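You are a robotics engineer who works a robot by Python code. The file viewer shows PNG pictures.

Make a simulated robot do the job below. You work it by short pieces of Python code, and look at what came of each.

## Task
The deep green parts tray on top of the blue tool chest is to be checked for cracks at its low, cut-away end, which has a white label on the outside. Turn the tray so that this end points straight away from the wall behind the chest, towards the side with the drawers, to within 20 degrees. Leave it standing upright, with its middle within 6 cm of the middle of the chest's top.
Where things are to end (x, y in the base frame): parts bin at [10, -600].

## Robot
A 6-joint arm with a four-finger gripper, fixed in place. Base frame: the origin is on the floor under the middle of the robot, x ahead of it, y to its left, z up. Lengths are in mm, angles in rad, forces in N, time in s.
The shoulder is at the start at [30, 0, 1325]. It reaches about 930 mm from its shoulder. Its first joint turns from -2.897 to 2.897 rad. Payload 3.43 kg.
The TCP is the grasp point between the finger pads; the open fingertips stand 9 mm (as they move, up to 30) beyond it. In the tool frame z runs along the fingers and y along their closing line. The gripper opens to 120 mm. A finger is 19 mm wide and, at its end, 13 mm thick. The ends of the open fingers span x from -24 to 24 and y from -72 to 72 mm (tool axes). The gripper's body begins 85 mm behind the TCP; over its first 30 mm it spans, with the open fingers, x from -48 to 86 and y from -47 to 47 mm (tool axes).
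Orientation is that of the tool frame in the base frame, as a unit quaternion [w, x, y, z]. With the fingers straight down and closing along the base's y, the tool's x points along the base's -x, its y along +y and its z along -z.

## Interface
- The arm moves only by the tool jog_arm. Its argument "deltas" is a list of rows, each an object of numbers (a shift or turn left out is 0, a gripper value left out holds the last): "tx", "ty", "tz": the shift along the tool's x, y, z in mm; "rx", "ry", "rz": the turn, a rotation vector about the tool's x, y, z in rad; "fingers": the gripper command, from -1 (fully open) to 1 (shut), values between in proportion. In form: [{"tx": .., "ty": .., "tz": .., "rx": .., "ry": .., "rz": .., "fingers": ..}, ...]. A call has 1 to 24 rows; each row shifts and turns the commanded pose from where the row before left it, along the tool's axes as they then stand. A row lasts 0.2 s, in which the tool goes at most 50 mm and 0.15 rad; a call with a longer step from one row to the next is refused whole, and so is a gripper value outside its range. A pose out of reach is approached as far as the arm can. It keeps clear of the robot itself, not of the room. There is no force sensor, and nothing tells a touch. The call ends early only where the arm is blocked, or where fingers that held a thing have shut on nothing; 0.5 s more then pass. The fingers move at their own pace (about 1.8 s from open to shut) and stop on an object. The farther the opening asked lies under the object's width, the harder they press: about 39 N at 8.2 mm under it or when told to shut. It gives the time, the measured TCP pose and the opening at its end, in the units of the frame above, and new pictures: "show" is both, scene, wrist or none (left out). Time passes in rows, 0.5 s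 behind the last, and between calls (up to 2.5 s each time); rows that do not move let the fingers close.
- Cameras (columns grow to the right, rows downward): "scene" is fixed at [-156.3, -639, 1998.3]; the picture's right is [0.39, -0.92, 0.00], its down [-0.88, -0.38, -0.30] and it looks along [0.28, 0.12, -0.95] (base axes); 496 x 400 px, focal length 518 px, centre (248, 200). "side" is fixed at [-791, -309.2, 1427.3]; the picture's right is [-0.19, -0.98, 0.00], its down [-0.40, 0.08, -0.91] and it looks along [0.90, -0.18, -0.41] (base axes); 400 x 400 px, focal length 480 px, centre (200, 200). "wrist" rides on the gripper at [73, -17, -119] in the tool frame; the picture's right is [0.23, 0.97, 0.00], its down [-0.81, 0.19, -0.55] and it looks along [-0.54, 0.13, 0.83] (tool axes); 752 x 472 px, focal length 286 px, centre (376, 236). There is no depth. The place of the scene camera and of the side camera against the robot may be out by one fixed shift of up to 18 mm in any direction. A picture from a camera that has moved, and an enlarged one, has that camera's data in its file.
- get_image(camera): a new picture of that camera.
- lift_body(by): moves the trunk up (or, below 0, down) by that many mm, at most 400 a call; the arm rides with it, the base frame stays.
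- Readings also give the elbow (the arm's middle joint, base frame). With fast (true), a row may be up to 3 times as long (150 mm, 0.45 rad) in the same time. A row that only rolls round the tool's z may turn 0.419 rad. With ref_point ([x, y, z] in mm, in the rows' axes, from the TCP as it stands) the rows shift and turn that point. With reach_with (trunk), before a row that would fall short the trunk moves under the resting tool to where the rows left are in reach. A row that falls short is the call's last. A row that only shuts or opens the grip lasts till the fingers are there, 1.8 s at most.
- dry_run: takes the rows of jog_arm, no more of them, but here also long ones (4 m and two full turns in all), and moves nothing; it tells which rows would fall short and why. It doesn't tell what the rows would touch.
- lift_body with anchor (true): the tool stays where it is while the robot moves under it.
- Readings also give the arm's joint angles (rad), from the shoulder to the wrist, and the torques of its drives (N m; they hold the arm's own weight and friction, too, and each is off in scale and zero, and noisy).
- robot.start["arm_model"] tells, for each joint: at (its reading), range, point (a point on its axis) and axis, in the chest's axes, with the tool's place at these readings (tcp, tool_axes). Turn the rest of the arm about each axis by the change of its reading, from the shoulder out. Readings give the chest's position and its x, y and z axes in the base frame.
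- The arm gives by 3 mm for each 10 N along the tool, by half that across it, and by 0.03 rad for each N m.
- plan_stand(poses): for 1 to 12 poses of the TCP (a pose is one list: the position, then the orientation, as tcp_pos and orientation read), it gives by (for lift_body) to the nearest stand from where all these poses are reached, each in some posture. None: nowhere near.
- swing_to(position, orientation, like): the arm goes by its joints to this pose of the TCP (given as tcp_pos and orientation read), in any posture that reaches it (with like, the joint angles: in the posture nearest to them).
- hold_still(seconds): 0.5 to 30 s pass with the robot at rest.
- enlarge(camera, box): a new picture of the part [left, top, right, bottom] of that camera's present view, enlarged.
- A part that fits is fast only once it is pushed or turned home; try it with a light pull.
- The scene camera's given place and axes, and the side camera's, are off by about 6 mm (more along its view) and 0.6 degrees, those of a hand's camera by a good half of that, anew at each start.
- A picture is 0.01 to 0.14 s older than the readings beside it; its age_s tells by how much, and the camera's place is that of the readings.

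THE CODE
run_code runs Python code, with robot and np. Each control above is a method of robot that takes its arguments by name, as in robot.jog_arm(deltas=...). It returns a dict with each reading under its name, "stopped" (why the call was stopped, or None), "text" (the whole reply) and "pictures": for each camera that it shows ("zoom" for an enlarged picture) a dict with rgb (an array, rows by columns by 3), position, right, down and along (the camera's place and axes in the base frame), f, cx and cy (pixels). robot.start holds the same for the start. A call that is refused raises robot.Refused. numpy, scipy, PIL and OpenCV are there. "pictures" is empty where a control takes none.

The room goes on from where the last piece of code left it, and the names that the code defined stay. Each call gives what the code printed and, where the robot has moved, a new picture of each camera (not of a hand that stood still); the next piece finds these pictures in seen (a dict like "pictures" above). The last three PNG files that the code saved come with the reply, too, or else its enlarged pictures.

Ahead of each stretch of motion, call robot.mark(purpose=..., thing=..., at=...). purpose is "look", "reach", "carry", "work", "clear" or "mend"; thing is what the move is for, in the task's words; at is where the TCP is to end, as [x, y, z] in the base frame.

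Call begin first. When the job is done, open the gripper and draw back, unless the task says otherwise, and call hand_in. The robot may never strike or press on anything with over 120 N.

Request:
begin()

```text
The code runs in /workdir/runs/start0.
time: 0.0
tcp_pos: [182.1, -232.8, 1197.4]
orientation: [0.0, 0.0, 1.0, 0.0]
finger_gap: 119.6
joint angles: [0.991, 0.028, 0.0, 2.443, 0.0, 0.672, -0.991]
joint torques: [-1.16, -8.6, -0.26, -7.18, 0.09, -0.07, -0.03]
elbow: [56.0, -37.2, 1677.6]
trunk travel left (down, up): [-236.0, 204.0]
chest position: [-0.5, 0.1, 1324.8]
chest axes: [[1.0, 0.0, 0.0], [0.0, 1.0, 0.0], [0.0, 0.0, 1.0]]
at 0 s; pictures: scene, wrist, side
```

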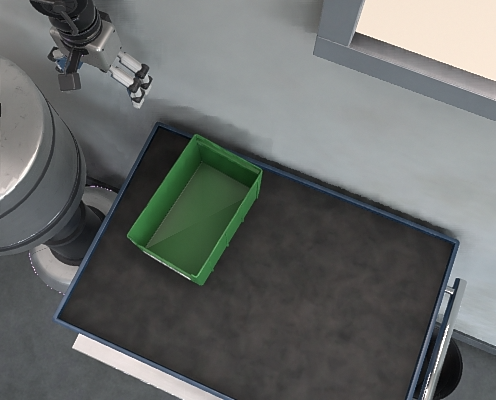

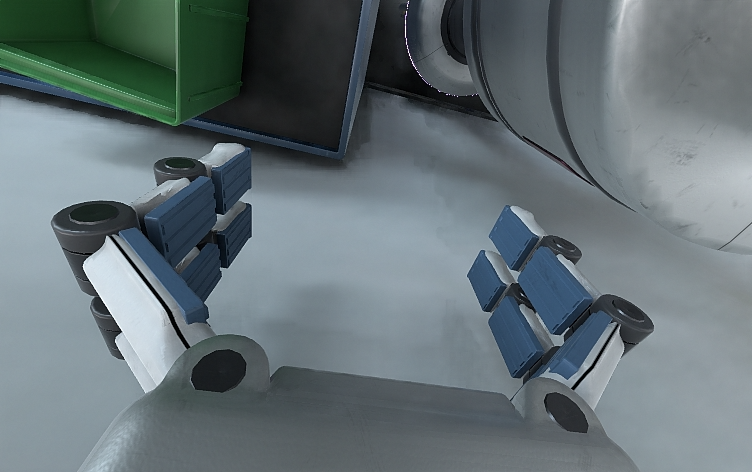

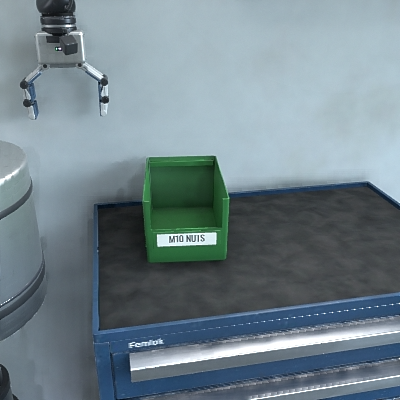

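```python
import json
s=robot.start
print(s.keys())
print(s['text'])
print(s['arm_model'])
for k,p in s['pictures'].items():
    print(k,{a:(b if a!='rgb' else b.shape) for a,b in p.items()})
from PIL import Image
z1=robot.enlarge(camera='scene',box=[110,120,280,300])
z2=robot.enlarge(camera='side',box=[125,140,255,270])
print({a:(b if a!='rgb' else b.shape) for a,b in z1['pictures']['zoom'].items()})
print({a:(b if a!='rgb' else b.shape) for a,b in z2['pictures']['zoom'].items()})
```

```text
dict_keys(['stopped', 'text', 'time', 'tcp_pos', 'orientation', 'finger_gap', 'joint angles', 'joint torques', 'elbow', 'trunk travel left (down, up)', 'chest position', 'chest axes', 'pictures', 'arm_model'])
time: 0.0
tcp_pos: [182.1, -232.8, 1197.4]
orientation: [0.0, 0.0, 1.0, 0.0]
finger_gap: 119.6
joint angles: [0.991, 0.028, 0.0, 2.443, 0.0, 0.672, -0.991]
joint torques: [-1.16, -8.6, -0.26, -7.18, 0.09, -0.07, -0.03]
elbow: [56.0, -37.2, 1677.6]
trunk travel left (down, up): [-236.0, 204.0]
chest position: [-0.5, 0.1, 1324.8]
chest axes: [[1.0, 0.0, 0.0], [0.0, 1.0, 0.0], [0.0, 0.0, 1.0]]
{'at': [0.99117, 0.02758, 0.0, 2.44294, 0.0, 0.67125, -0.99117], 'range': [[-2.86234, 2.86234], [-1.46608, 2.05949], [0.0, 0.0], [0.03491, 2.56563], [-2.86234, 2.86234], [-2.00713, 2.00713], [-3.00197, 3.00197]], 'point': [[30.0, 0.0, -163.8], [30.0, 0.0, 0.0], [31.6, -2.4, 106.0], [55.6, -39.1, 352.4], [107.0, -117.7, 293.7], [182.6, -233.2, 119.9], [182.6, -233.2, 49.9]], 'axis': [[0.0, 0.0, -1.0], [0.8367, 0.5477, 0.0], [0.0, 0.0, 0.0], [0.8367, 0.5477, 0.0], [0.3406, -0.5203, -0.7831], [0.8366, 0.5478, -0.0001], [-0.0001, 0.0001, -1.0]], 'slides': [False, False, False, False, False, False, False], 'tcp': [182.6, -233.1, -128.1], 'tool_axes': [[-1.0, -0.0001, 0.0001], [-0.0001, 1.0, 0.0001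], [-0.0001, 0.0001, -1.0]]}
scene {'position': array([-156.3, -639. , 1998.3]), 'right': array([ 0.3942, -0.919 ,  0.    ]), 'down': array([-0.8757, -0.3756, -0.3036]), 'along': array([ 0.279 ,  0.1197, -0.9528]), 'f': 518.2, 'cx': 248.0, 'cy': 200.0, 'age_s': 0.082, 'rgb': (400, 496, 3)}
wrist {'position': array([ 108. , -251.2, 1316.1]), 'right': array([-2.294e-01,  9.733e-01,  5.000e-04]), 'down': array([0.8115, 0.1909, 0.5524]), 'along': array([ 0.5376,  0.1272, -0.8336]), 'f': 285.5, 'cx': 376.0, 'cy': 236.0, 'age_s': 0.028, 'rgb': (472, 752, 3)}
side {'position': array([-791. , -309.2, 1427.3]), 'right': array([-0.1939, -0.981 ,  0.    ]), 'down': array([-0.3988,  0.0788, -0.9136]), 'along': array([ 0.8963, -0.1772, -0.4065]), 'f': 480.5, 'cx': 200.0, 'cy': 200.0, 'age_s': 0.064, 'rgb': (400, 400, 3)}
{'position': array([-156.3, -639. , 1998.3]), 'right': array([ 0.3942, -0.919 ,  0.    ]), 'down': array([-0.8757, -0.3756, -0.3036]), 'along': array([ 0.279 ,  0.1197, -0.9528]), 'f': 1151.6, 'cx': 365.8, 'cy': 177.8, 'age_s': 0.082, 'rgb': (400, 496, 3)}
{'position': array([-791. , -309.2, 1427.3]), 'right': array([-0.1939, -0.981 ,  0.    ]), 'down': array([-0.3988,  0.0788, -0.9136]), 'along': array([ 0.8963, -0.1772, -0.4065]), 'f': 1478.4, 'cx': 230.8, 'cy': 184.6, 'age_s': 0.064, 'rgb': (400, 400, 3)}
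at 0 s; pictures: 002_zoom.png, 003_zoom.png
```

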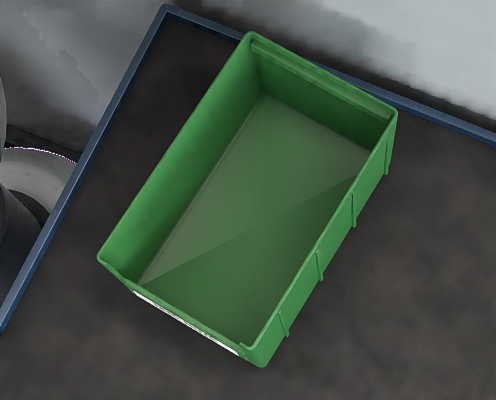

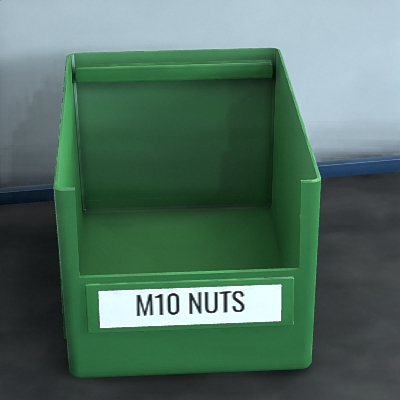

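```python
P=robot.start['pictures']
Z1=z1['pictures']['zoom'];Z2=z2['pictures']['zoom']
def ray(p,uv):
    d=np.array(p['along'])+np.array(p['right'])*(uv[0]-p['cx'])/p['f']+np.array(p['down'])*(uv[1]-p['cy'])/p['f']
    return np.array(p['position'],float),d/np.linalg.norm(d)
def tri(*obs):
    A=np.zeros((3,3));b=np.zeros(3);R=[ray(p,uv) for p,uv in obs]
    for o,d in R:
        M=np.eye(3)-np.outer(d,d);A+=M;b+=M@o
    x=np.linalg.solve(A,b)
    return x.round(1),[round(float(np.linalg.norm(np.cross(x-o,d))),1) for o,d in R]
def onz(p,uv,z):
    o,d=ray(p,uv);return (o+d*(z-o[2])/d[2]).round(1)
def proj(p,X):
    v=np.array(X,float)-p['position'];w=v@p['along']
    return np.array([p['cx']+p['f']*(v@p['right'])/w,p['cy']+p['f']*(v@p['down'])/w])
print('tray back-left top',tri((Z1,(250,32)),(Z2,(68,54)),(P['wrist'],(177,125))))
print('tray back-left top',tri((Z1,(250,32)),(Z2,(68,54))))
print('tray back-right top',tri((Z1,(397,110)),(Z2,(277,48))))
print('tray front-left top',tri((Z1,(97,258)),(Z2,(54,188))))
print('tray front-right top',tri((Z1,(252,352)),(Z2,(320,180))))
print('tray front-right bottom',tri((Z1,(264,367)),(Z2,(310,367))))
print('chest back-left',tri((P['scene'],(158,123)),(P['side'],(94,204)),(P['wrist'],(343,159))))
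print('chest back-left',tri((P['scene'],(158,123)),(P['side'],(94,204))))
print('chest back-right',tri((P['scene'],(459,241)),(P['side'],(368,182))))
print('chest front-left',tri((P['scene'],(54,320)),(P['side'],(94,336))))
```

```text
tray back-left top (array([ 189.5, -384.7, 1093. ]), [2.8, 2.9, 0.4])
tray back-left top (array([ 189.5, -384.9, 1093.2]), [2.8, 2.8])
tray back-right top (array([ 172.5, -529.3, 1093.7]), [3.5, 3.5])
tray front-left top (array([ -40. , -355.6, 1094.2]), [2.5, 2.5])
tray front-right top (array([ -59.8, -502.2, 1094.9]), [2.3, 2.3])
tray front-right bottom (array([ -54.8, -499.5,  971.7]), [3.2, 3.2])
chest back-left (array([ 226.6, -264. ,  977.8]), [1.7, 1.9, 0.4])
chest back-left (array([ 226.1, -264.2,  978. ]), [1.8, 1.8])
chest back-right (array([ 229.2, -938.6,  977.5]), [2.9, 2.9])
chest front-left (array([-228.1, -265. ,  975.4]), [2.5, 2.5])
at 0 s; pictures: none, as the robot has not moved
```

```python
z3=robot.enlarge(camera='wrist',box=[0,0,300,188])
z4=robot.enlarge(camera='side',box=[130,150,200,220])
z5=robot.enlarge(camera='side',box=[5,15,125,135])
Z3,Z4,Z5=[z['pictures']['zoom'] for z in (z3,z4,z5)]
```

```text
at 0 s; pictures: 004_zoom.png, 005_zoom.png, 006_zoom.png
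```

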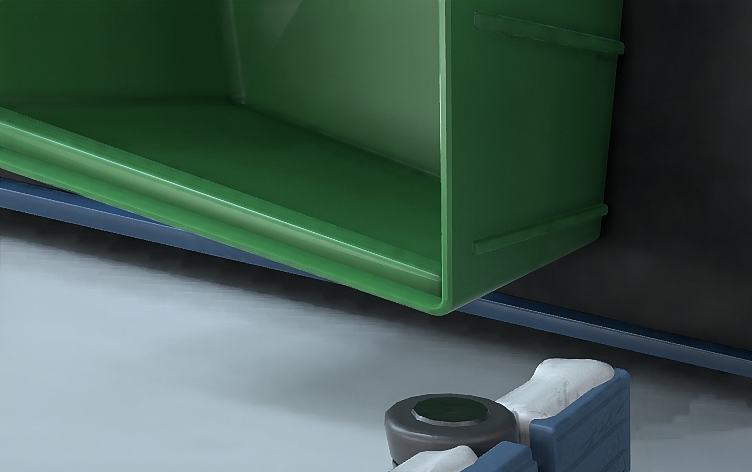

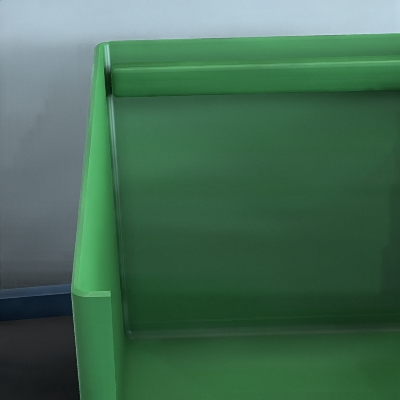

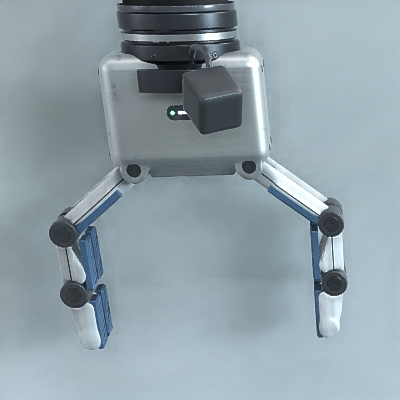

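```python
from scipy.spatial.transform import Rotation as Rot
tcp=np.array(s['tcp_pos'])
for dx in(-24,24):
  for dy in (-72,-60,60,72):
    print(dx,dy,proj(Z5,tcp+[dx,dy,-9]).round())
BL=np.array([189.5,-384.7,1093.5]);FL=np.array([-40,-355.6,1093.5]);BR=np.array([172.5,-529.3,1093.5]);FR=np.array([-59.8,-502.2,1093.5])
u=(BL+BR-FL-FR);u/=np.linalg.norm(u);v=np.cross([0,0,1],u)
print('yaw',np.degrees(np.arctan2(u[1],u[0])),'centre',(BL+BR+FL+FR)/4,'w',(BL-BR)@v,(FL-FR)@v,'l',(BL-FL)@u,(BR-FR)@u)
def onplane(p,uv,X,n):
    o,d=ray(p,uv);return o+d*((X-o)@n)/(d@n)
for uv in [(476,248),(606,209),(476,18),(623,48)]:
    X=onplane(Z3,uv,BL+2*v,v);print('left rib',X.round(1),round((X-BL)@u,1))
for uv in [(280,314),(318,252),(353,194),(386,140)]:
    X=onplane(Z1,uv,BR-2*v,v);print('right rib',X.round(1),round((X-BR)@u,1))
for uv in [(439,0),(447,0),(442,298),(452,298)]: print(onz(Z3,uv,1093.5))
def Rq(q): return Rot.from_quat([q[1],q[2],q[3],q[0]])
def Ryaw(a): return Rot.from_euler('z',a)*Rq([0,0,1,0])
def rows_from(p0,R0,poses):
    rows=[];p=np.array(p0,float);R=R0
    for (q,Q,f) in poses:
        t=R.inv().apply(np.array(q,float)-p);r=(R.inv()*Q).as_rotvec()
        d=dict(tx=float(t[0]),ty=float(t[1]),tz=float(t[2]),rx=float(r[0]),ry=float(r[1]),rz=float(r[2]))
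        if f is not None:d['fingers']=float(f)
        rows.append(d);p=np.array(q,float);R=Q
    return rows
yaw=np.arctan2(u[1],u[0])
G=(BL+FL)/2;print(G)
print(robot.dry_run(deltas=rows_from(tcp,Rq(s['orientation']),[([75,-371,1150],Ryaw(yaw),0),([75,-371,1075],Ryaw(yaw),0),([75,-371,1105],Ryaw(yaw),0),([8,-528,1105],Ryaw(0),0),([8,-528,1075],Ryaw(0),0),([8,-528,1200],Ryaw(0),0)]))['text'])
```

```text
-24 -72 [331. 346.]
-24 -60 [311. 347.]
-24 60 [ 99. 357.]
-24 72 [ 77. 359.]
24 -72 [330. 327.]
24 -60 [310. 328.]
24 60 [108. 337.]
24 72 [ 87. 338.]
yaw -6.938644556463044 centre [  65.55 -442.95 1093.5 ] w 145.59467098074128 147.91828107786782 l 231.3346282099356 233.87250845071367
left rib [ 172.3 -380.6 1078.7] -17.6
left rib [ 171.2 -380.5  978.7] -18.6
left rib [ 114.8 -373.6 1079.5] -75.5
left rib [ 114.4 -373.5  977.1] -75.9
right rib [ -22.7 -507.6 1094.2] -196.4
right rib [  35.6 -514.7 1093.6] -137.7
right rib [  91.2 -521.4 1095.3] -81.7
right rib [ 145.1 -528.  1095.2] -27.4
[ 112.9 -374.6 1093.5]
[ 112.4 -372.7 1093.5]
[ 184.6 -383.8 1093.5]
[ 184.  -381.  1093.5]
[  74.75 -370.15 1093.5 ]
every row is in reach
at 0 s; pictures: scene, wrist, side
```

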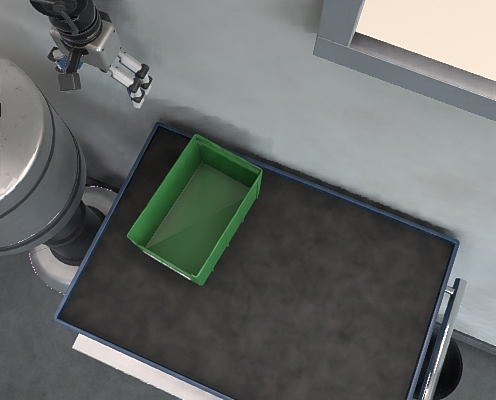

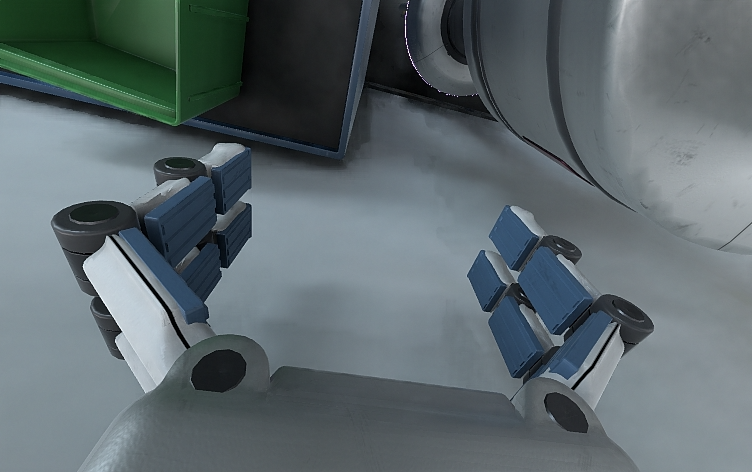

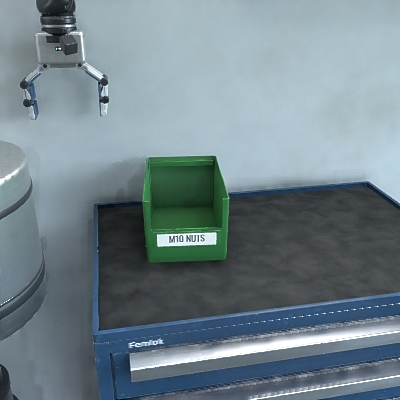

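```python
def ease(n):
    t=np.arange(1,n+1)/n;return 0.5*t+0.5*(3*t**2-2*t**3)
H=np.array([79,-371,1145.])
robot.mark(purpose='reach',thing='deep green parts tray',at=[79,-371,1075])
poses=[(tcp+(H-tcp)*np.array([e,e,e*e]),Ryaw(yaw*e),0.15) for e in ease(6)]
r=robot.jog_arm(deltas=rows_from(tcp,Rq(s['orientation']),poses))
print(r['text'])
```

```text
time: 1.8
tcp_pos: [77.0, -370.6, 1140.5]
orientation: [-0.001, 0.059, 0.998, 0.001]
finger_gap: 50.9
joint angles: [1.445, 0.37, 0.0, 2.185, -0.002, 0.588, -1.328]
joint torques: [-1.54, -14.42, -0.09, -6.47, -0.02, -0.25, -0.02]
elbow: [49.9, -161.5, 1644.5]
joints allow a turn about the tool's z of: [4.363, -1.571]
trunk travel left (down, up): [-236.0, 204.0]
chest position: [-0.5, 0.4, 1324.9]
chest axes: [[1.0, 0.0, -0.0002], [0.0, 1.0, -0.0003], [0.0002, 0.0003, 1.0]]
at 2 s; pictures: scene, wrist, side
```

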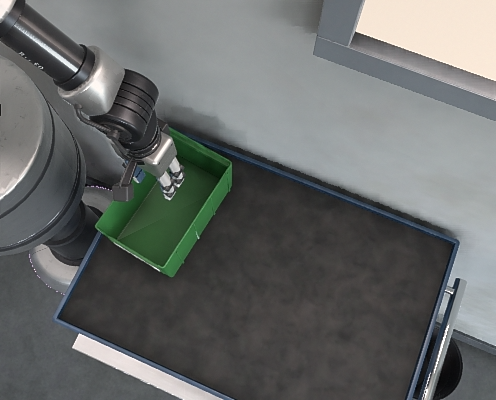

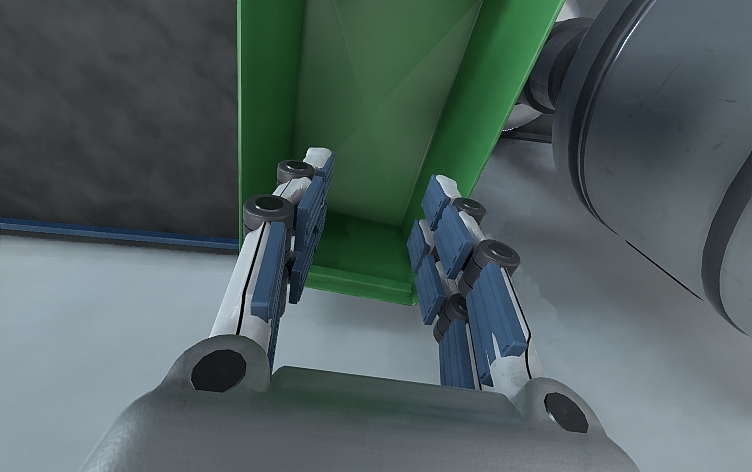

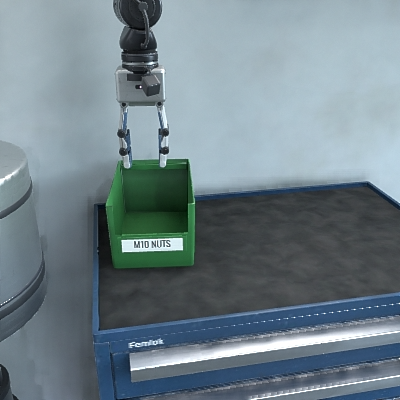

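```python
S1=dict(seen)
z1=robot.enlarge(camera='scene',box=[80,115,250,295])
z2=robot.enlarge(camera='side',box=[85,140,215,270])
Z1=z1['pictures']['zoom'];Z2=z2['pictures']['zoom']
w=robot.get_image(camera='wrist');W=w['pictures']['wrist']
Image.fromarray(Z1['rgb']).save('a.png');Image.fromarray(Z2['rgb']).save('b.png');Image.fromarray(W['rgb']).save('c.png')
print(w['text'])
```

```text
taken
at 2 s; pictures: a.png, b.png, c.png
```

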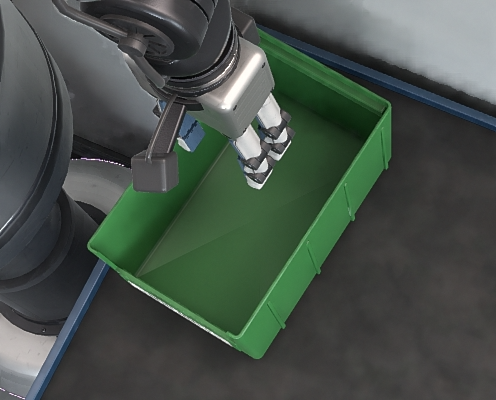

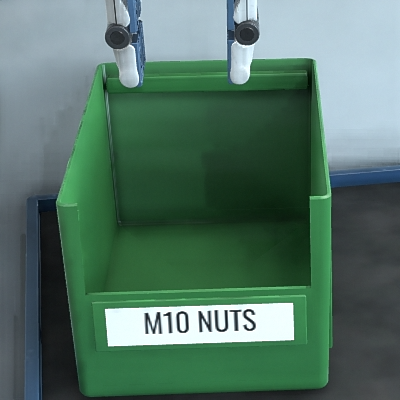

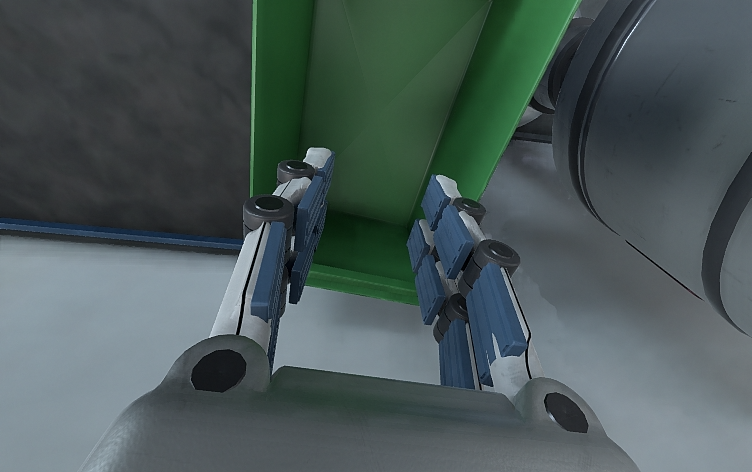

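```python
W2=robot.get_image(camera='wrist')['pictures']['wrist']
def gm(p):
    a=p['rgb'].astype(int);return (a[...,1]>a[...,0]+15)&(a[...,1]>a[...,2]+15)
for p in (S1['wrist'],W,W2):
    m=gm(p);print([(np.where(m[y])[0].min(),np.where(m[y])[0].max()) for y in (5,60,130)],p['age_s'],p['position'])
print('BR',tri((Z1,(391,103)),(Z2,(313,59))))
print('FL',tri((Z1,(88,247)),(Z2,(57,204))))
print('FR',tri((Z1,(239,341)),(Z2,(331,196))))
print('BL',onz(Z2,(98,64),1091))
for uv in [(254,2),(252,190),(579,2),(481,196)]: print(onz(W,uv,1093.5))
Image.fromarray(W2['rgb']).save('c.png')
```

```text
[(np.int64(236), np.int64(562)), (np.int64(237), np.int64(536)), (np.int64(238), np.int64(501))] 0.029 [ 1.2000e+00 -3.7790e+02  1.2627e+03]
[(np.int64(252), np.int64(578)), (np.int64(251), np.int64(550)), (np.int64(250), np.int64(514))] 0.029 [ 1.1000e+00 -3.7800e+02  1.2627e+03]
[(np.int64(252), np.int64(578)), (np.int64(251), np.int64(550)), (np.int64(251), np.int64(514))] 0.029 [ 1.1000e+00 -3.7800e+02  1.2627e+03]
BR (array([ 164. , -466.2, 1092.7]), [3.2, 3.2])
FL (array([ -47.5, -290.5, 1093.7]), [2.3, 2.3])
FR (array([ -68.6, -437.1, 1094.8]), [2.3, 2.3])
BL [ 183.9 -323.3 1091. ]
[  -9.6 -436.  1093.5]
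[  86.4 -448.3 1093.5]
[ -27.  -287.3 1093.5]
[  73.4 -300.9 1093.5]
at 2 s; pictures: c.png
```

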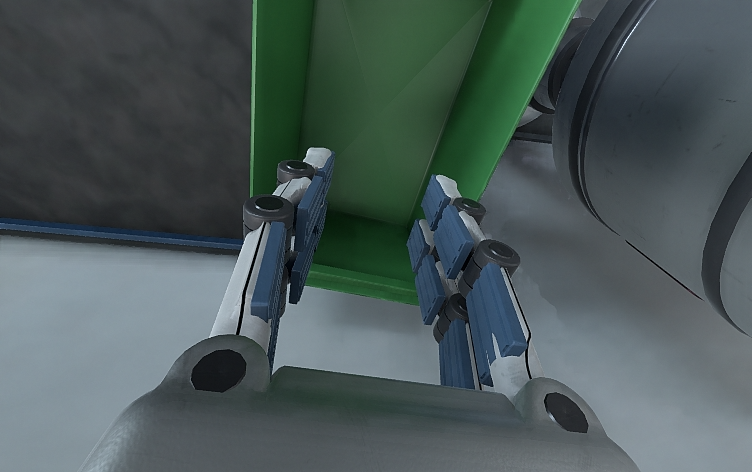

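```python
BR=np.array([164,-466.2,1093.5]);FR=np.array([-68.6,-437.1,1093.5])
u=(BR-FR);u/=np.linalg.norm(u);v=np.cross([0,0,1],u);print(np.degrees(np.arctan2(u[1],u[0])))
M=(BR+FR)/2
for uv in [(284,326),(319,272),(353,219),(386,166)]:
    X=onz(Z1,uv,977);print('rib bottom',X,round((X-M)@u,1),round((X-M)@v,1))
for uv in [(268,303),(308,246),(346,184)]:
    X=onz(Z1,uv,1079);print('rib top',X,round((X-M)@u,1),round((X-M)@v,1))
p1=np.array(r['tcp_pos']);R1=Rq(r['orientation'])
for zz in (20,25,30):
  for yy in (-25.5,25.5):
    X=p1+R1.apply([24,yy,zz]);print(zz,yy,proj(W,X).round(),proj(Z2,X).round(),proj(Z1,X).round())
# finger tip (front, -y finger) seen by the fixed cameras
print(tri((Z1,(256,187)),(Z2,(239,83))), p1+R1.apply([20,-31,26]))
z=robot.enlarge(camera='wrist',box=[230,110,530,298]);Z3=z['pictures']['zoom']
```

```text
-7.131079715143304
rib bottom [ -28.3 -439.3  977. ] -76.9 2.8
rib bottom [  29.2 -447.2  977. ] -18.9 2.1
rib bottom [  87.1 -454.8  977. ] 39.5 1.8
rib bottom [ 146.3 -461.9  977. ] 99.1 2.1
rib top [ -29.1 -439.1 1079. ] -77.8 2.9
rib top [  27.  -448.7 1079. ] -20.9 0.4
rib top [  88.3 -455.2 1079. ] 40.7 1.5
20 -25.5 [335. 158.] [220.  82.] [252. 181.]
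20 25.5 [431. 181.] [135.  84.] [199. 151.]
25 -25.5 [337. 155.] [220.  90.] [253. 183.]
25 25.5 [430. 177.] [136.  92.] [200. 153.]
30 -25.5 [338. 152.] [221.  98.] [254. 184.]
30 25.5 [428. 173.] [136. 100.] [201. 155.]
(array([  45.4, -401.5, 1122.1]), [2.7, 2.7]) [  53.43787863 -398.97256413 1114.48415787]
at 2 s; pictures: 015_zoom.png
```

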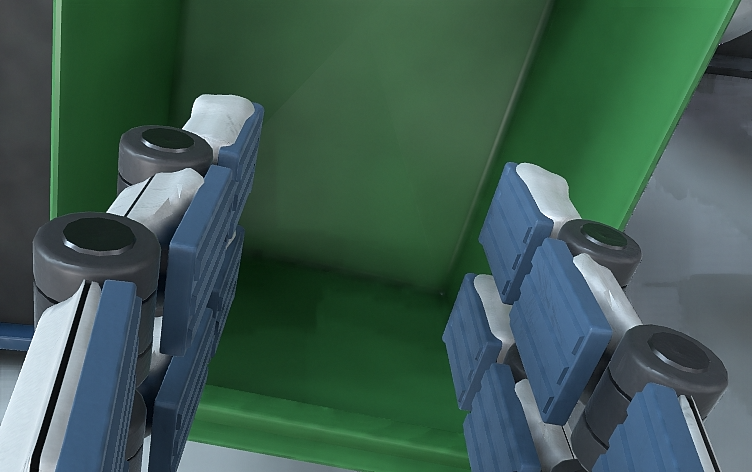

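```python
yaw=np.radians(-7.1)
H=np.array([66,-449,1140.])
robot.mark(purpose='reach',thing='deep green parts tray',at=[66,-449,1068])
poses=[(p1+(H-p1)*e,Ryaw(yaw),0.15) for e in ease(4)]
r=robot.jog_arm(deltas=rows_from(p1,R1,poses))
print(r['text'])
```

```text
time: 3.1
tcp_pos: [68.3, -448.9, 1142.2]
orientation: [0.001, 0.063, 0.998, 0.0]
finger_gap: 50.9
joint angles: [1.487, 0.52, 0.0, 1.908, 0.003, 0.712, -1.365]
joint torques: [-1.53, -18.11, -0.12, -7.01, -0.04, -0.14, 0.02]
elbow: [47.0, -206.5, 1612.3]
joints allow a turn about the tool's z of: [4.363, -1.571]
trunk travel left (down, up): [-236.0, 204.0]
chest position: [-0.8, -0.0, 1324.8]
chest axes: [[1.0, 0.0, 0.0001], [0.0, 1.0, 0.0001], [-0.0001, -0.0001, 1.0]]
at 3 s; pictures: scene, wrist, side
```

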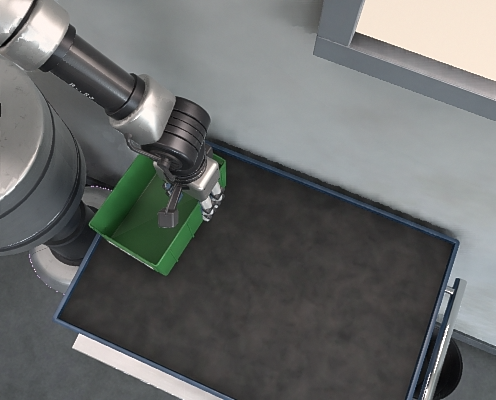

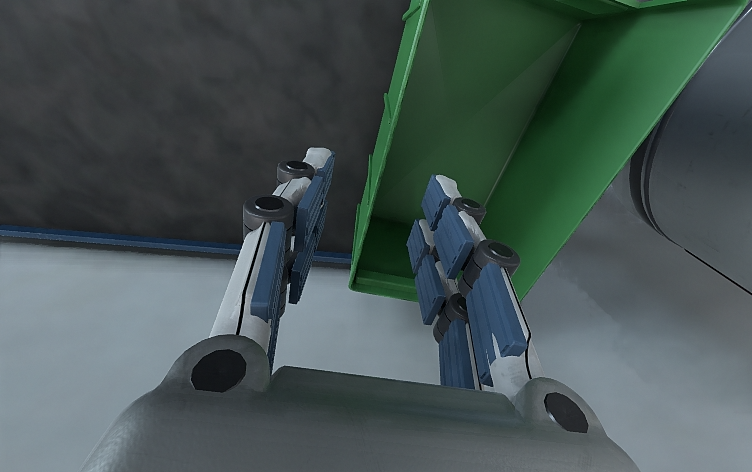

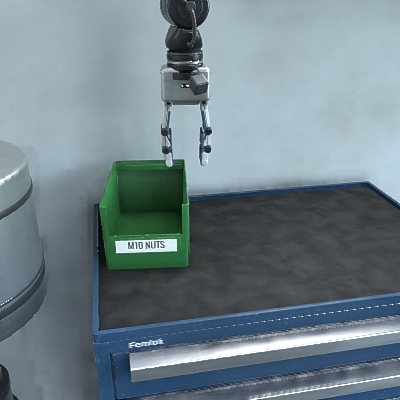

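```python
z=robot.enlarge(camera='wrist',box=[240,0,560,200]);Z3=z['pictures']['zoom']
W3=robot.get_image(camera='wrist')['pictures']['wrist']
p2=np.array(r['tcp_pos']);R2=Rq(r['orientation'])
for zz in (1084,1088,1093):
    print(zz,'old',[R2.inv().apply(onz(W,uv,zz)-p2).round(1) for uv in [(254,2),(252,190),(579,2),(481,196)]])
    print(zz,'new',[R2.inv().apply(onz(W3,uv,zz)-p2).round(1) for uv in [(426,5),(400,100),(351,286),(745,8),(530,288)]])
for uv in [(386,95),(371,156),(404,17)]:
    print('rib',R2.inv().apply(onz(W3,uv,1074)-p2).round(1))
```

```text
1084 old [array([79.2, -0.3, 58. ]), array([-23. ,  -0.5,  58.2]), array([117.1, 153.2,  58. ]), array([ 10.2, 152.2,  58.2])]
1084 new [array([96.9,  3. , 58. ]), array([53.5,  2.3, 58.1]), array([-93.9,   1.7,  58.4]), array([131.6, 153.9,  58. ]), array([-60.6, 149.7,  58.3])]
1088 old [array([79.1,  1.1, 54. ]), array([-20.8,   0.9,  54.2]), array([116.2, 151.2,  54. ]), array([ 11.7, 150.2,  54.2])]
1088 new [array([96.3,  2.5, 54. ]), array([54. ,  1.9, 54.1]), array([-90.1,   1.4,  54.4]), array([130.3, 150.1,  54. ]), array([-57.6, 145.9,  54.3])]
1093 old [array([79. ,  2.8, 49. ]), array([-18. ,   2.6,  49.2]), array([115.1, 148.6,  49. ]), array([ 13.5, 147.7,  49.2])]
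1093 new [array([95.7,  2. , 49. ]), array([54.6,  1.4, 49.1]), array([-85.4,   0.8,  49.4]), array([128.7, 145.3,  49. ]), array([-53.8, 141.3,  49.3])]
rib [53.  -5.5 68.1]
rib [15.2 -6.  68.2]
rib [90.8 -5.5 68. ]
at 3 s; pictures: 018_zoom.png
```

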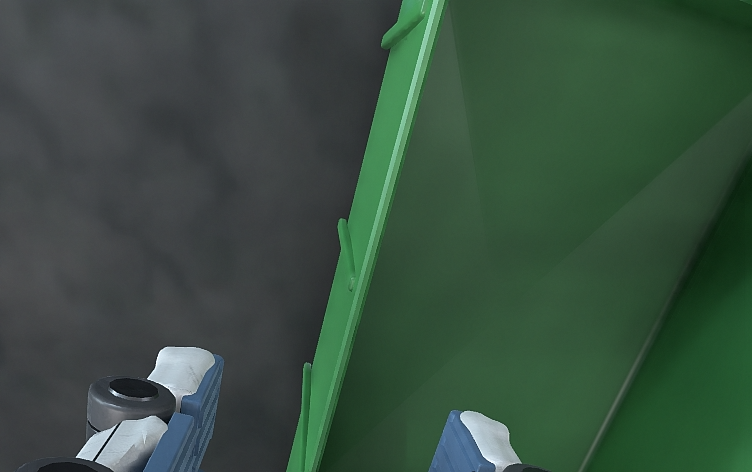

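```python
for uv in [(352,288),(422,14)]:
    print('rib top',R2.inv().apply(onz(Z3,uv,1075)-p2).round(1))
for uv in [(343,221),(385,43),(307,365)]:
    print('rib bot',R2.inv().apply(onz(Z3,uv,974)-p2).round(1))
for zz in (965,972,978):
    print(zz,[onz(P['wrist'],uv,zz) for uv in [(343,159),(200,129),(0,84)]],[onz(W3,uv,zz) for uv in [(2,237),(240,257),(345,267)]])
for zz in (1085,1089,1093):
    print(zz,onz(P['wrist'],(177,125),zz),onz(W3,(350,288),zz))
```

```text
rib top [38.7  0.6 67.1]
rib top [96.8  0.8 67. ]
rib bot [4.200e+01 1.000e-01 1.681e+02]
rib bot [ 98.4   0.4 168. ]
rib bot [-16.1  -1.  168.2]
965 [array([ 231.4, -264.3,  965. ]), array([ 234.4, -434.8,  965. ]), array([ 234.9, -642.1,  965. ])] [array([ 240.7, -901.4,  965. ]), array([ 240.4, -609.1,  965. ]), array([ 242.3, -471.2,  965. ])]
972 [array([ 228.9, -264.1,  972. ]), array([ 231.9, -431.1,  972. ]), array([ 232.3, -634.3,  972. ])] [array([ 234.8, -890.9,  972. ]), array([ 234.5, -605.5,  972. ]), array([ 236.4, -470.9,  972. ])]
978 [array([ 226.8, -263.9,  978. ]), array([ 229.8, -428. ,  978. ]), array([ 230.2, -627.6,  978. ])] [array([ 229.8, -881.9,  978. ]), array([ 229.5, -602.4,  978. ]), array([ 231.3, -470.6,  978. ])]
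1085 [ 192.2 -389.  1085. ] [ 163.2 -459.6 1085. ]
1089 [ 190.7 -386.6 1089. ] [ 159.3 -459.6 1089. ]
1093 [ 189.3 -384.3 1093. ] [ 155.4 -459.5 1093. ]
at 3 s; pictures: none, as the robot has not moved
```

```python
G=p2+R2.apply([11,2,73]);print(G)
robot.mark(purpose='reach',thing='deep green parts tray',at=[float(x) for x in G.round()])
rows=[dict(tx=4,ty=1,tz=14),dict(tx=5,ty=1,tz=24),dict(tx=2,tz=23),dict(tz=12),dict(fingers=1)]
r=robot.jog_arm(deltas=rows);print(r['text'])
```

```text
[  57.7845566  -445.54181069 1069.17844144]
time: 5.4
tcp_pos: [59.4, -445.2, 1071.7]
orientation: [0.001, 0.063, 0.998, 0.001]
finger_gap: 3.0
joint angles: [1.508, 0.663, 0.0, 1.937, 0.005, 0.541, -1.388]
joint torques: [-0.92, -18.33, -0.02, -6.68, 0.21, -0.13, -0.12]
elbow: [43.0, -246.9, 1583.3]
joints allow a turn about the tool's z of: [4.363, -1.571]
trunk travel left (down, up): [-236.0, 204.0]
chest position: [-0.7, 0.1, 1324.8]
chest axes: [[1.0, 0.0, 0.0], [0.0, 1.0, 0.0], [0.0, 0.0, 1.0]]
at 5 s; pictures: scene, wrist, side
```

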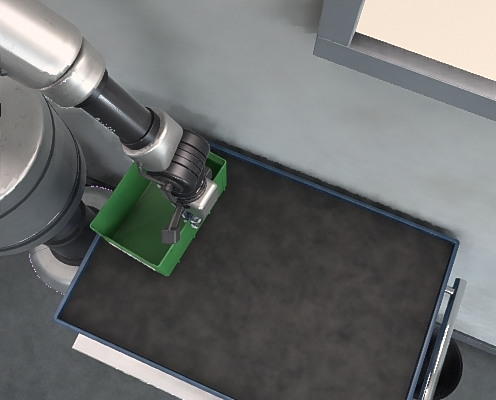

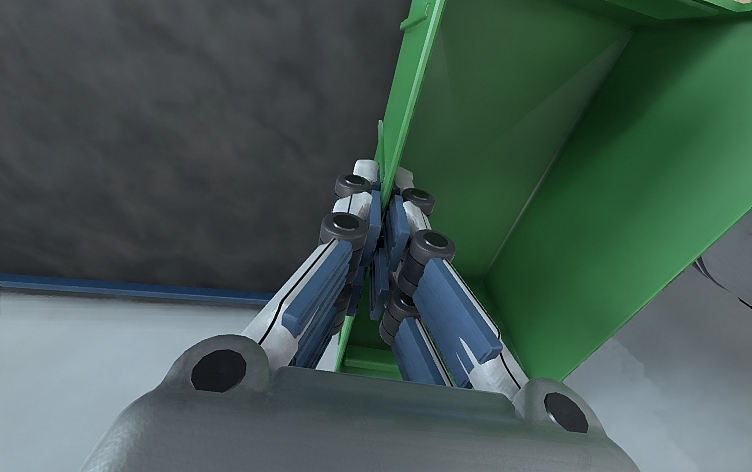

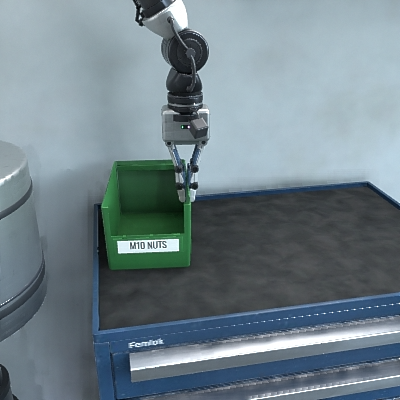

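```python
Wg=seen['wrist']
p3=np.array(r['tcp_pos']);R3=Rq(r['orientation'])
y3=(R3*Rq([0,0,1,0]).inv()).as_rotvec()[2];print(np.degrees(y3))
T=np.array([20,-673,p3[2]])
robot.mark(purpose='carry',thing='deep green parts tray',at=[20,-673,1071])
poses=[(p3+[0,0,8],Ryaw(y3),1),(p3+[0,-2,22],Ryaw(y3),1)]
hs=[30,33,34,34,34,33,31,27,22]
for e,h in zip(ease(9),hs):
    poses.append((p3+(T-p3)*e+[0,0,h],Ryaw(y3*(1-e)),1))
rows=rows_from(p3,Ryaw(y3),poses)
d=robot.dry_run(deltas=rows+[dict(tz=23)]);print(d['text'])
if 'every row is in reach' in d['text']:
    r=robot.jog_arm(deltas=rows);print(r['text'])
```

```text
-7.224145151454513
every row is in reach
time: 8.5
tcp_pos: [16.9, -675.0, 1095.7]
orientation: [0.001, 0.003, 1.0, -0.006]
finger_gap: 3.0
joint angles: [1.592, 1.265, 0.0, 0.578, 0.003, 1.288, -1.588]
joint torques: [-1.21, -29.46, -0.04, -10.24, 0.05, 0.04, -0.01]
elbow: [22.4, -346.7, 1394.5]
joints allow a turn about the tool's z of: [4.538, -1.396]
trunk travel left (down, up): [-236.0, 204.0]
chest position: [-0.7, -0.0, 1324.8]
chest axes: [[1.0, 0.0, 0.0], [0.0, 1.0, 0.0001], [0.0, -0.0001, 1.0]]
at 9 s; pictures: scene, wrist, side
```

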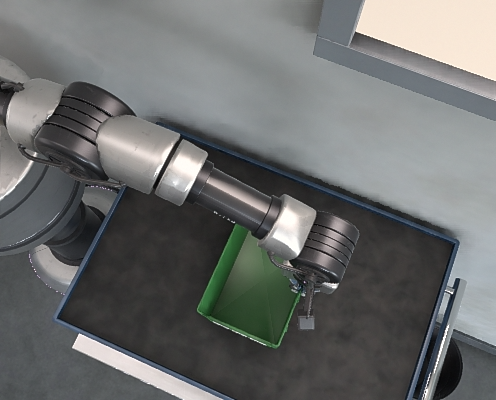

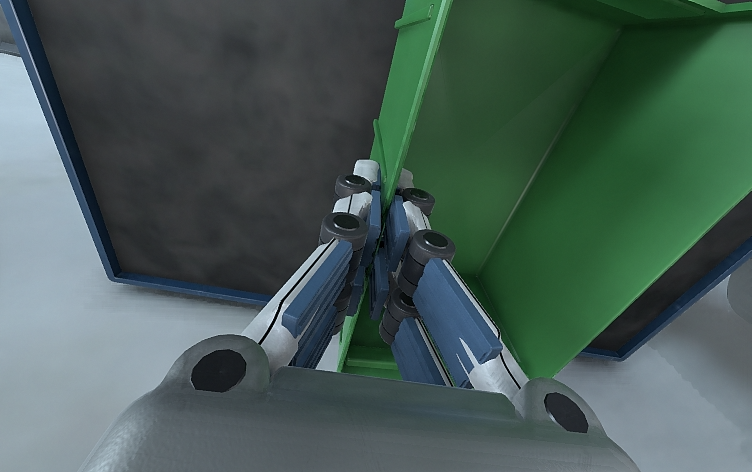

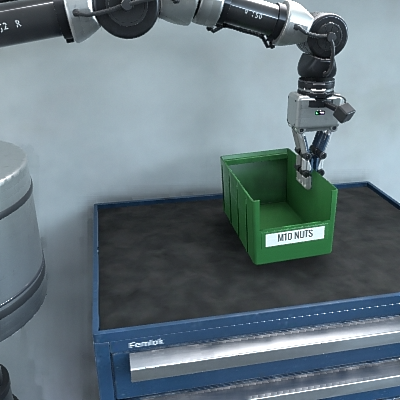

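```python
r=robot.jog_arm(deltas=[dict(tz=10,ty=1,tx=-1),dict(tz=9,ty=0.5,tx=-1),dict(tz=5)]);print(r['text'])
print(robot.dry_run(deltas=[dict(tz=70),dict(tz=50,ty=30)])['text'])
```

```text
time: 9.6
tcp_pos: [20.6, -670.7, 1071.7]
orientation: [0.003, 0.001, 1.0, 0.003]
finger_gap: 3.0
joint angles: [1.587, 1.299, 0.0, 0.583, 0.003, 1.265, -1.583]
joint torques: [-1.29, -25.08, -0.04, -8.4, 0.11, -0.12, -0.02]
elbow: [22.6, -348.9, 1383.6]
joints allow a turn about the tool's z of: [4.538, -1.396]
trunk travel left (down, up): [-236.0, 204.0]
chest position: [-0.7, 0.2, 1324.9]
chest axes: [[1.0, 0.0, 0.0], [0.0, 1.0, -0.0001], [0.0, 0.0001, 1.0]]
every row is in reach
at 10 s; pictures: scene, wrist, side
```

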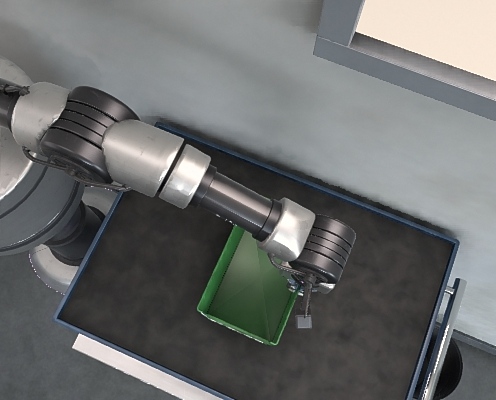

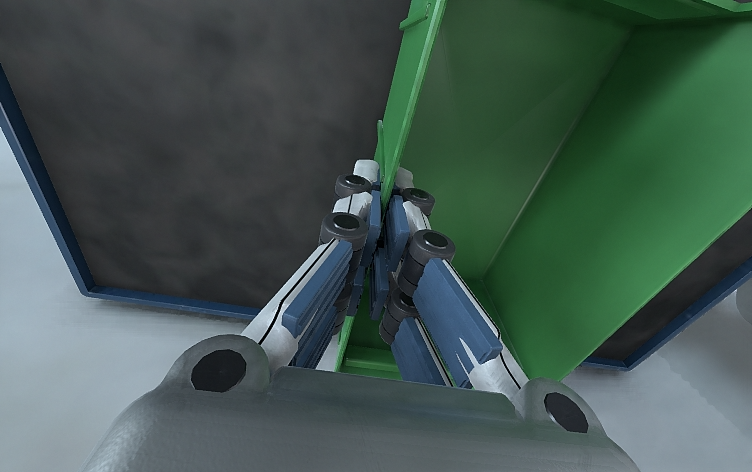

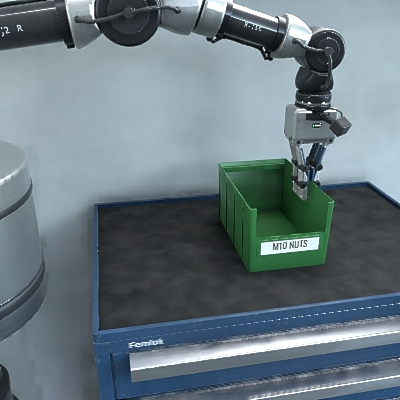

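```python
robot.mark(purpose='clear',thing='deep green parts tray',at=[20,-661,1212])
rows=[dict(fingers=0.4),dict(tz=-15,fingers=0),dict(tz=-35,fingers=-0.4),dict(tz=-40,ty=3,fingers=-1),dict(tz=-35,ty=5),dict(tz=-15,ty=2)]
r=robot.jog_arm(deltas=rows);print(r['text'])
```

```text
time: 12.8
tcp_pos: [19.0, -663.0, 1209.6]
orientation: [0.0, 0.002, 1.0, -0.001]
finger_gap: 119.8
joint angles: [1.587, 1.119, 0.0, 0.532, 0.0, 1.489, -1.581]
joint torques: [-1.06, -26.43, -0.07, -9.46, 0.06, -0.18, -0.07]
elbow: [24.5, -333.8, 1443.5]
joints allow a turn about the tool's z of: [4.538, -1.396]
trunk travel left (down, up): [-236.0, 204.0]
chest position: [-0.7, -0.0, 1324.8]
chest axes: [[1.0, 0.0, 0.0], [0.0, 1.0, 0.0001], [0.0, -0.0001, 1.0]]
at 13 s; pictures: scene, wrist, side
```

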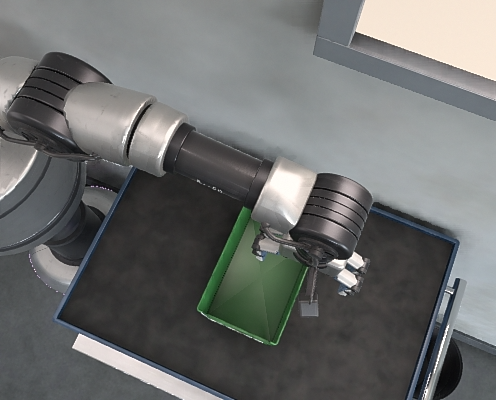

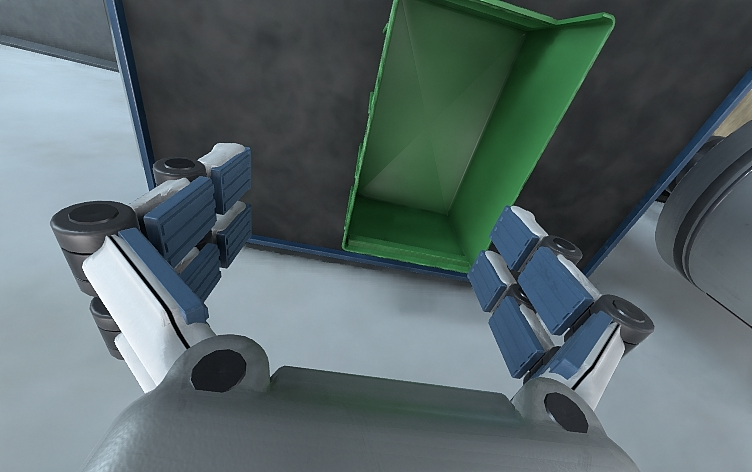

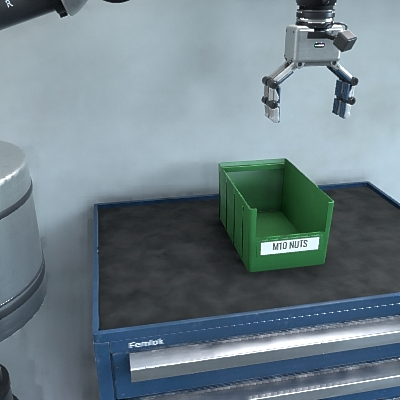

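```python
F={c:robot.get_image(camera=c)['pictures'][c] for c in('scene','side','wrist')}
for c in ('side','wrist'):
    print(c,[np.argwhere(gm(p)).mean(0).round(1) for p in (seen[c],F[c])])
c=[onz(F['side'],uv,1093) for uv in [(219,163),(286,158),(334,201),(250,209)]]
print(c);print('side: middle',np.mean(c,0));d=c[2]+c[3]-c[0]-c[1];print('heading',np.degrees(np.arctan2(d[1],d[0])))
fl=onz(F['wrist'],(614,14),1089);br=onz(F['wrist'],(342,249),1089);rr=onz(F['wrist'],(394,2),1089)
print('wrist: middle',(fl+br)/2,'heading',np.degrees(np.arctan2((rr-br)[1],(rr-br)[0])))
z=robot.enlarge(camera='side',box=[200,140,350,290])
```

```text
side [array([212.3, 273.4]), array([212.3, 273.4])]
wrist [array([122.8, 460.6]), array([122.9, 460.5])]
[array([ 123.3, -530. , 1093. ]), array([ 126.5, -677.3, 1093. ]), array([-102.3, -678.1, 1093. ]), array([-105.5, -528.4, 1093. ])]
side: middle [  10.5  -603.45 1093.  ]
heading 179.8998326553487
wrist: middle [   9.35 -601.7  1089.  ] heading 179.7767345756957
at 13 s; pictures: 033_zoom.png
```

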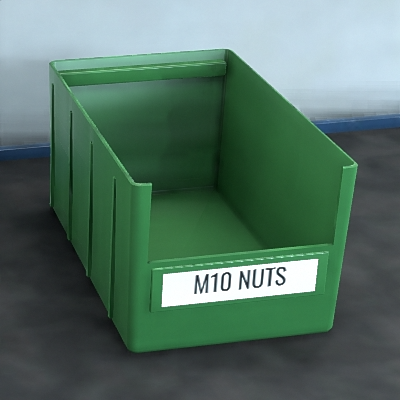

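Request:
hand_in()

```text
Handed in.
```

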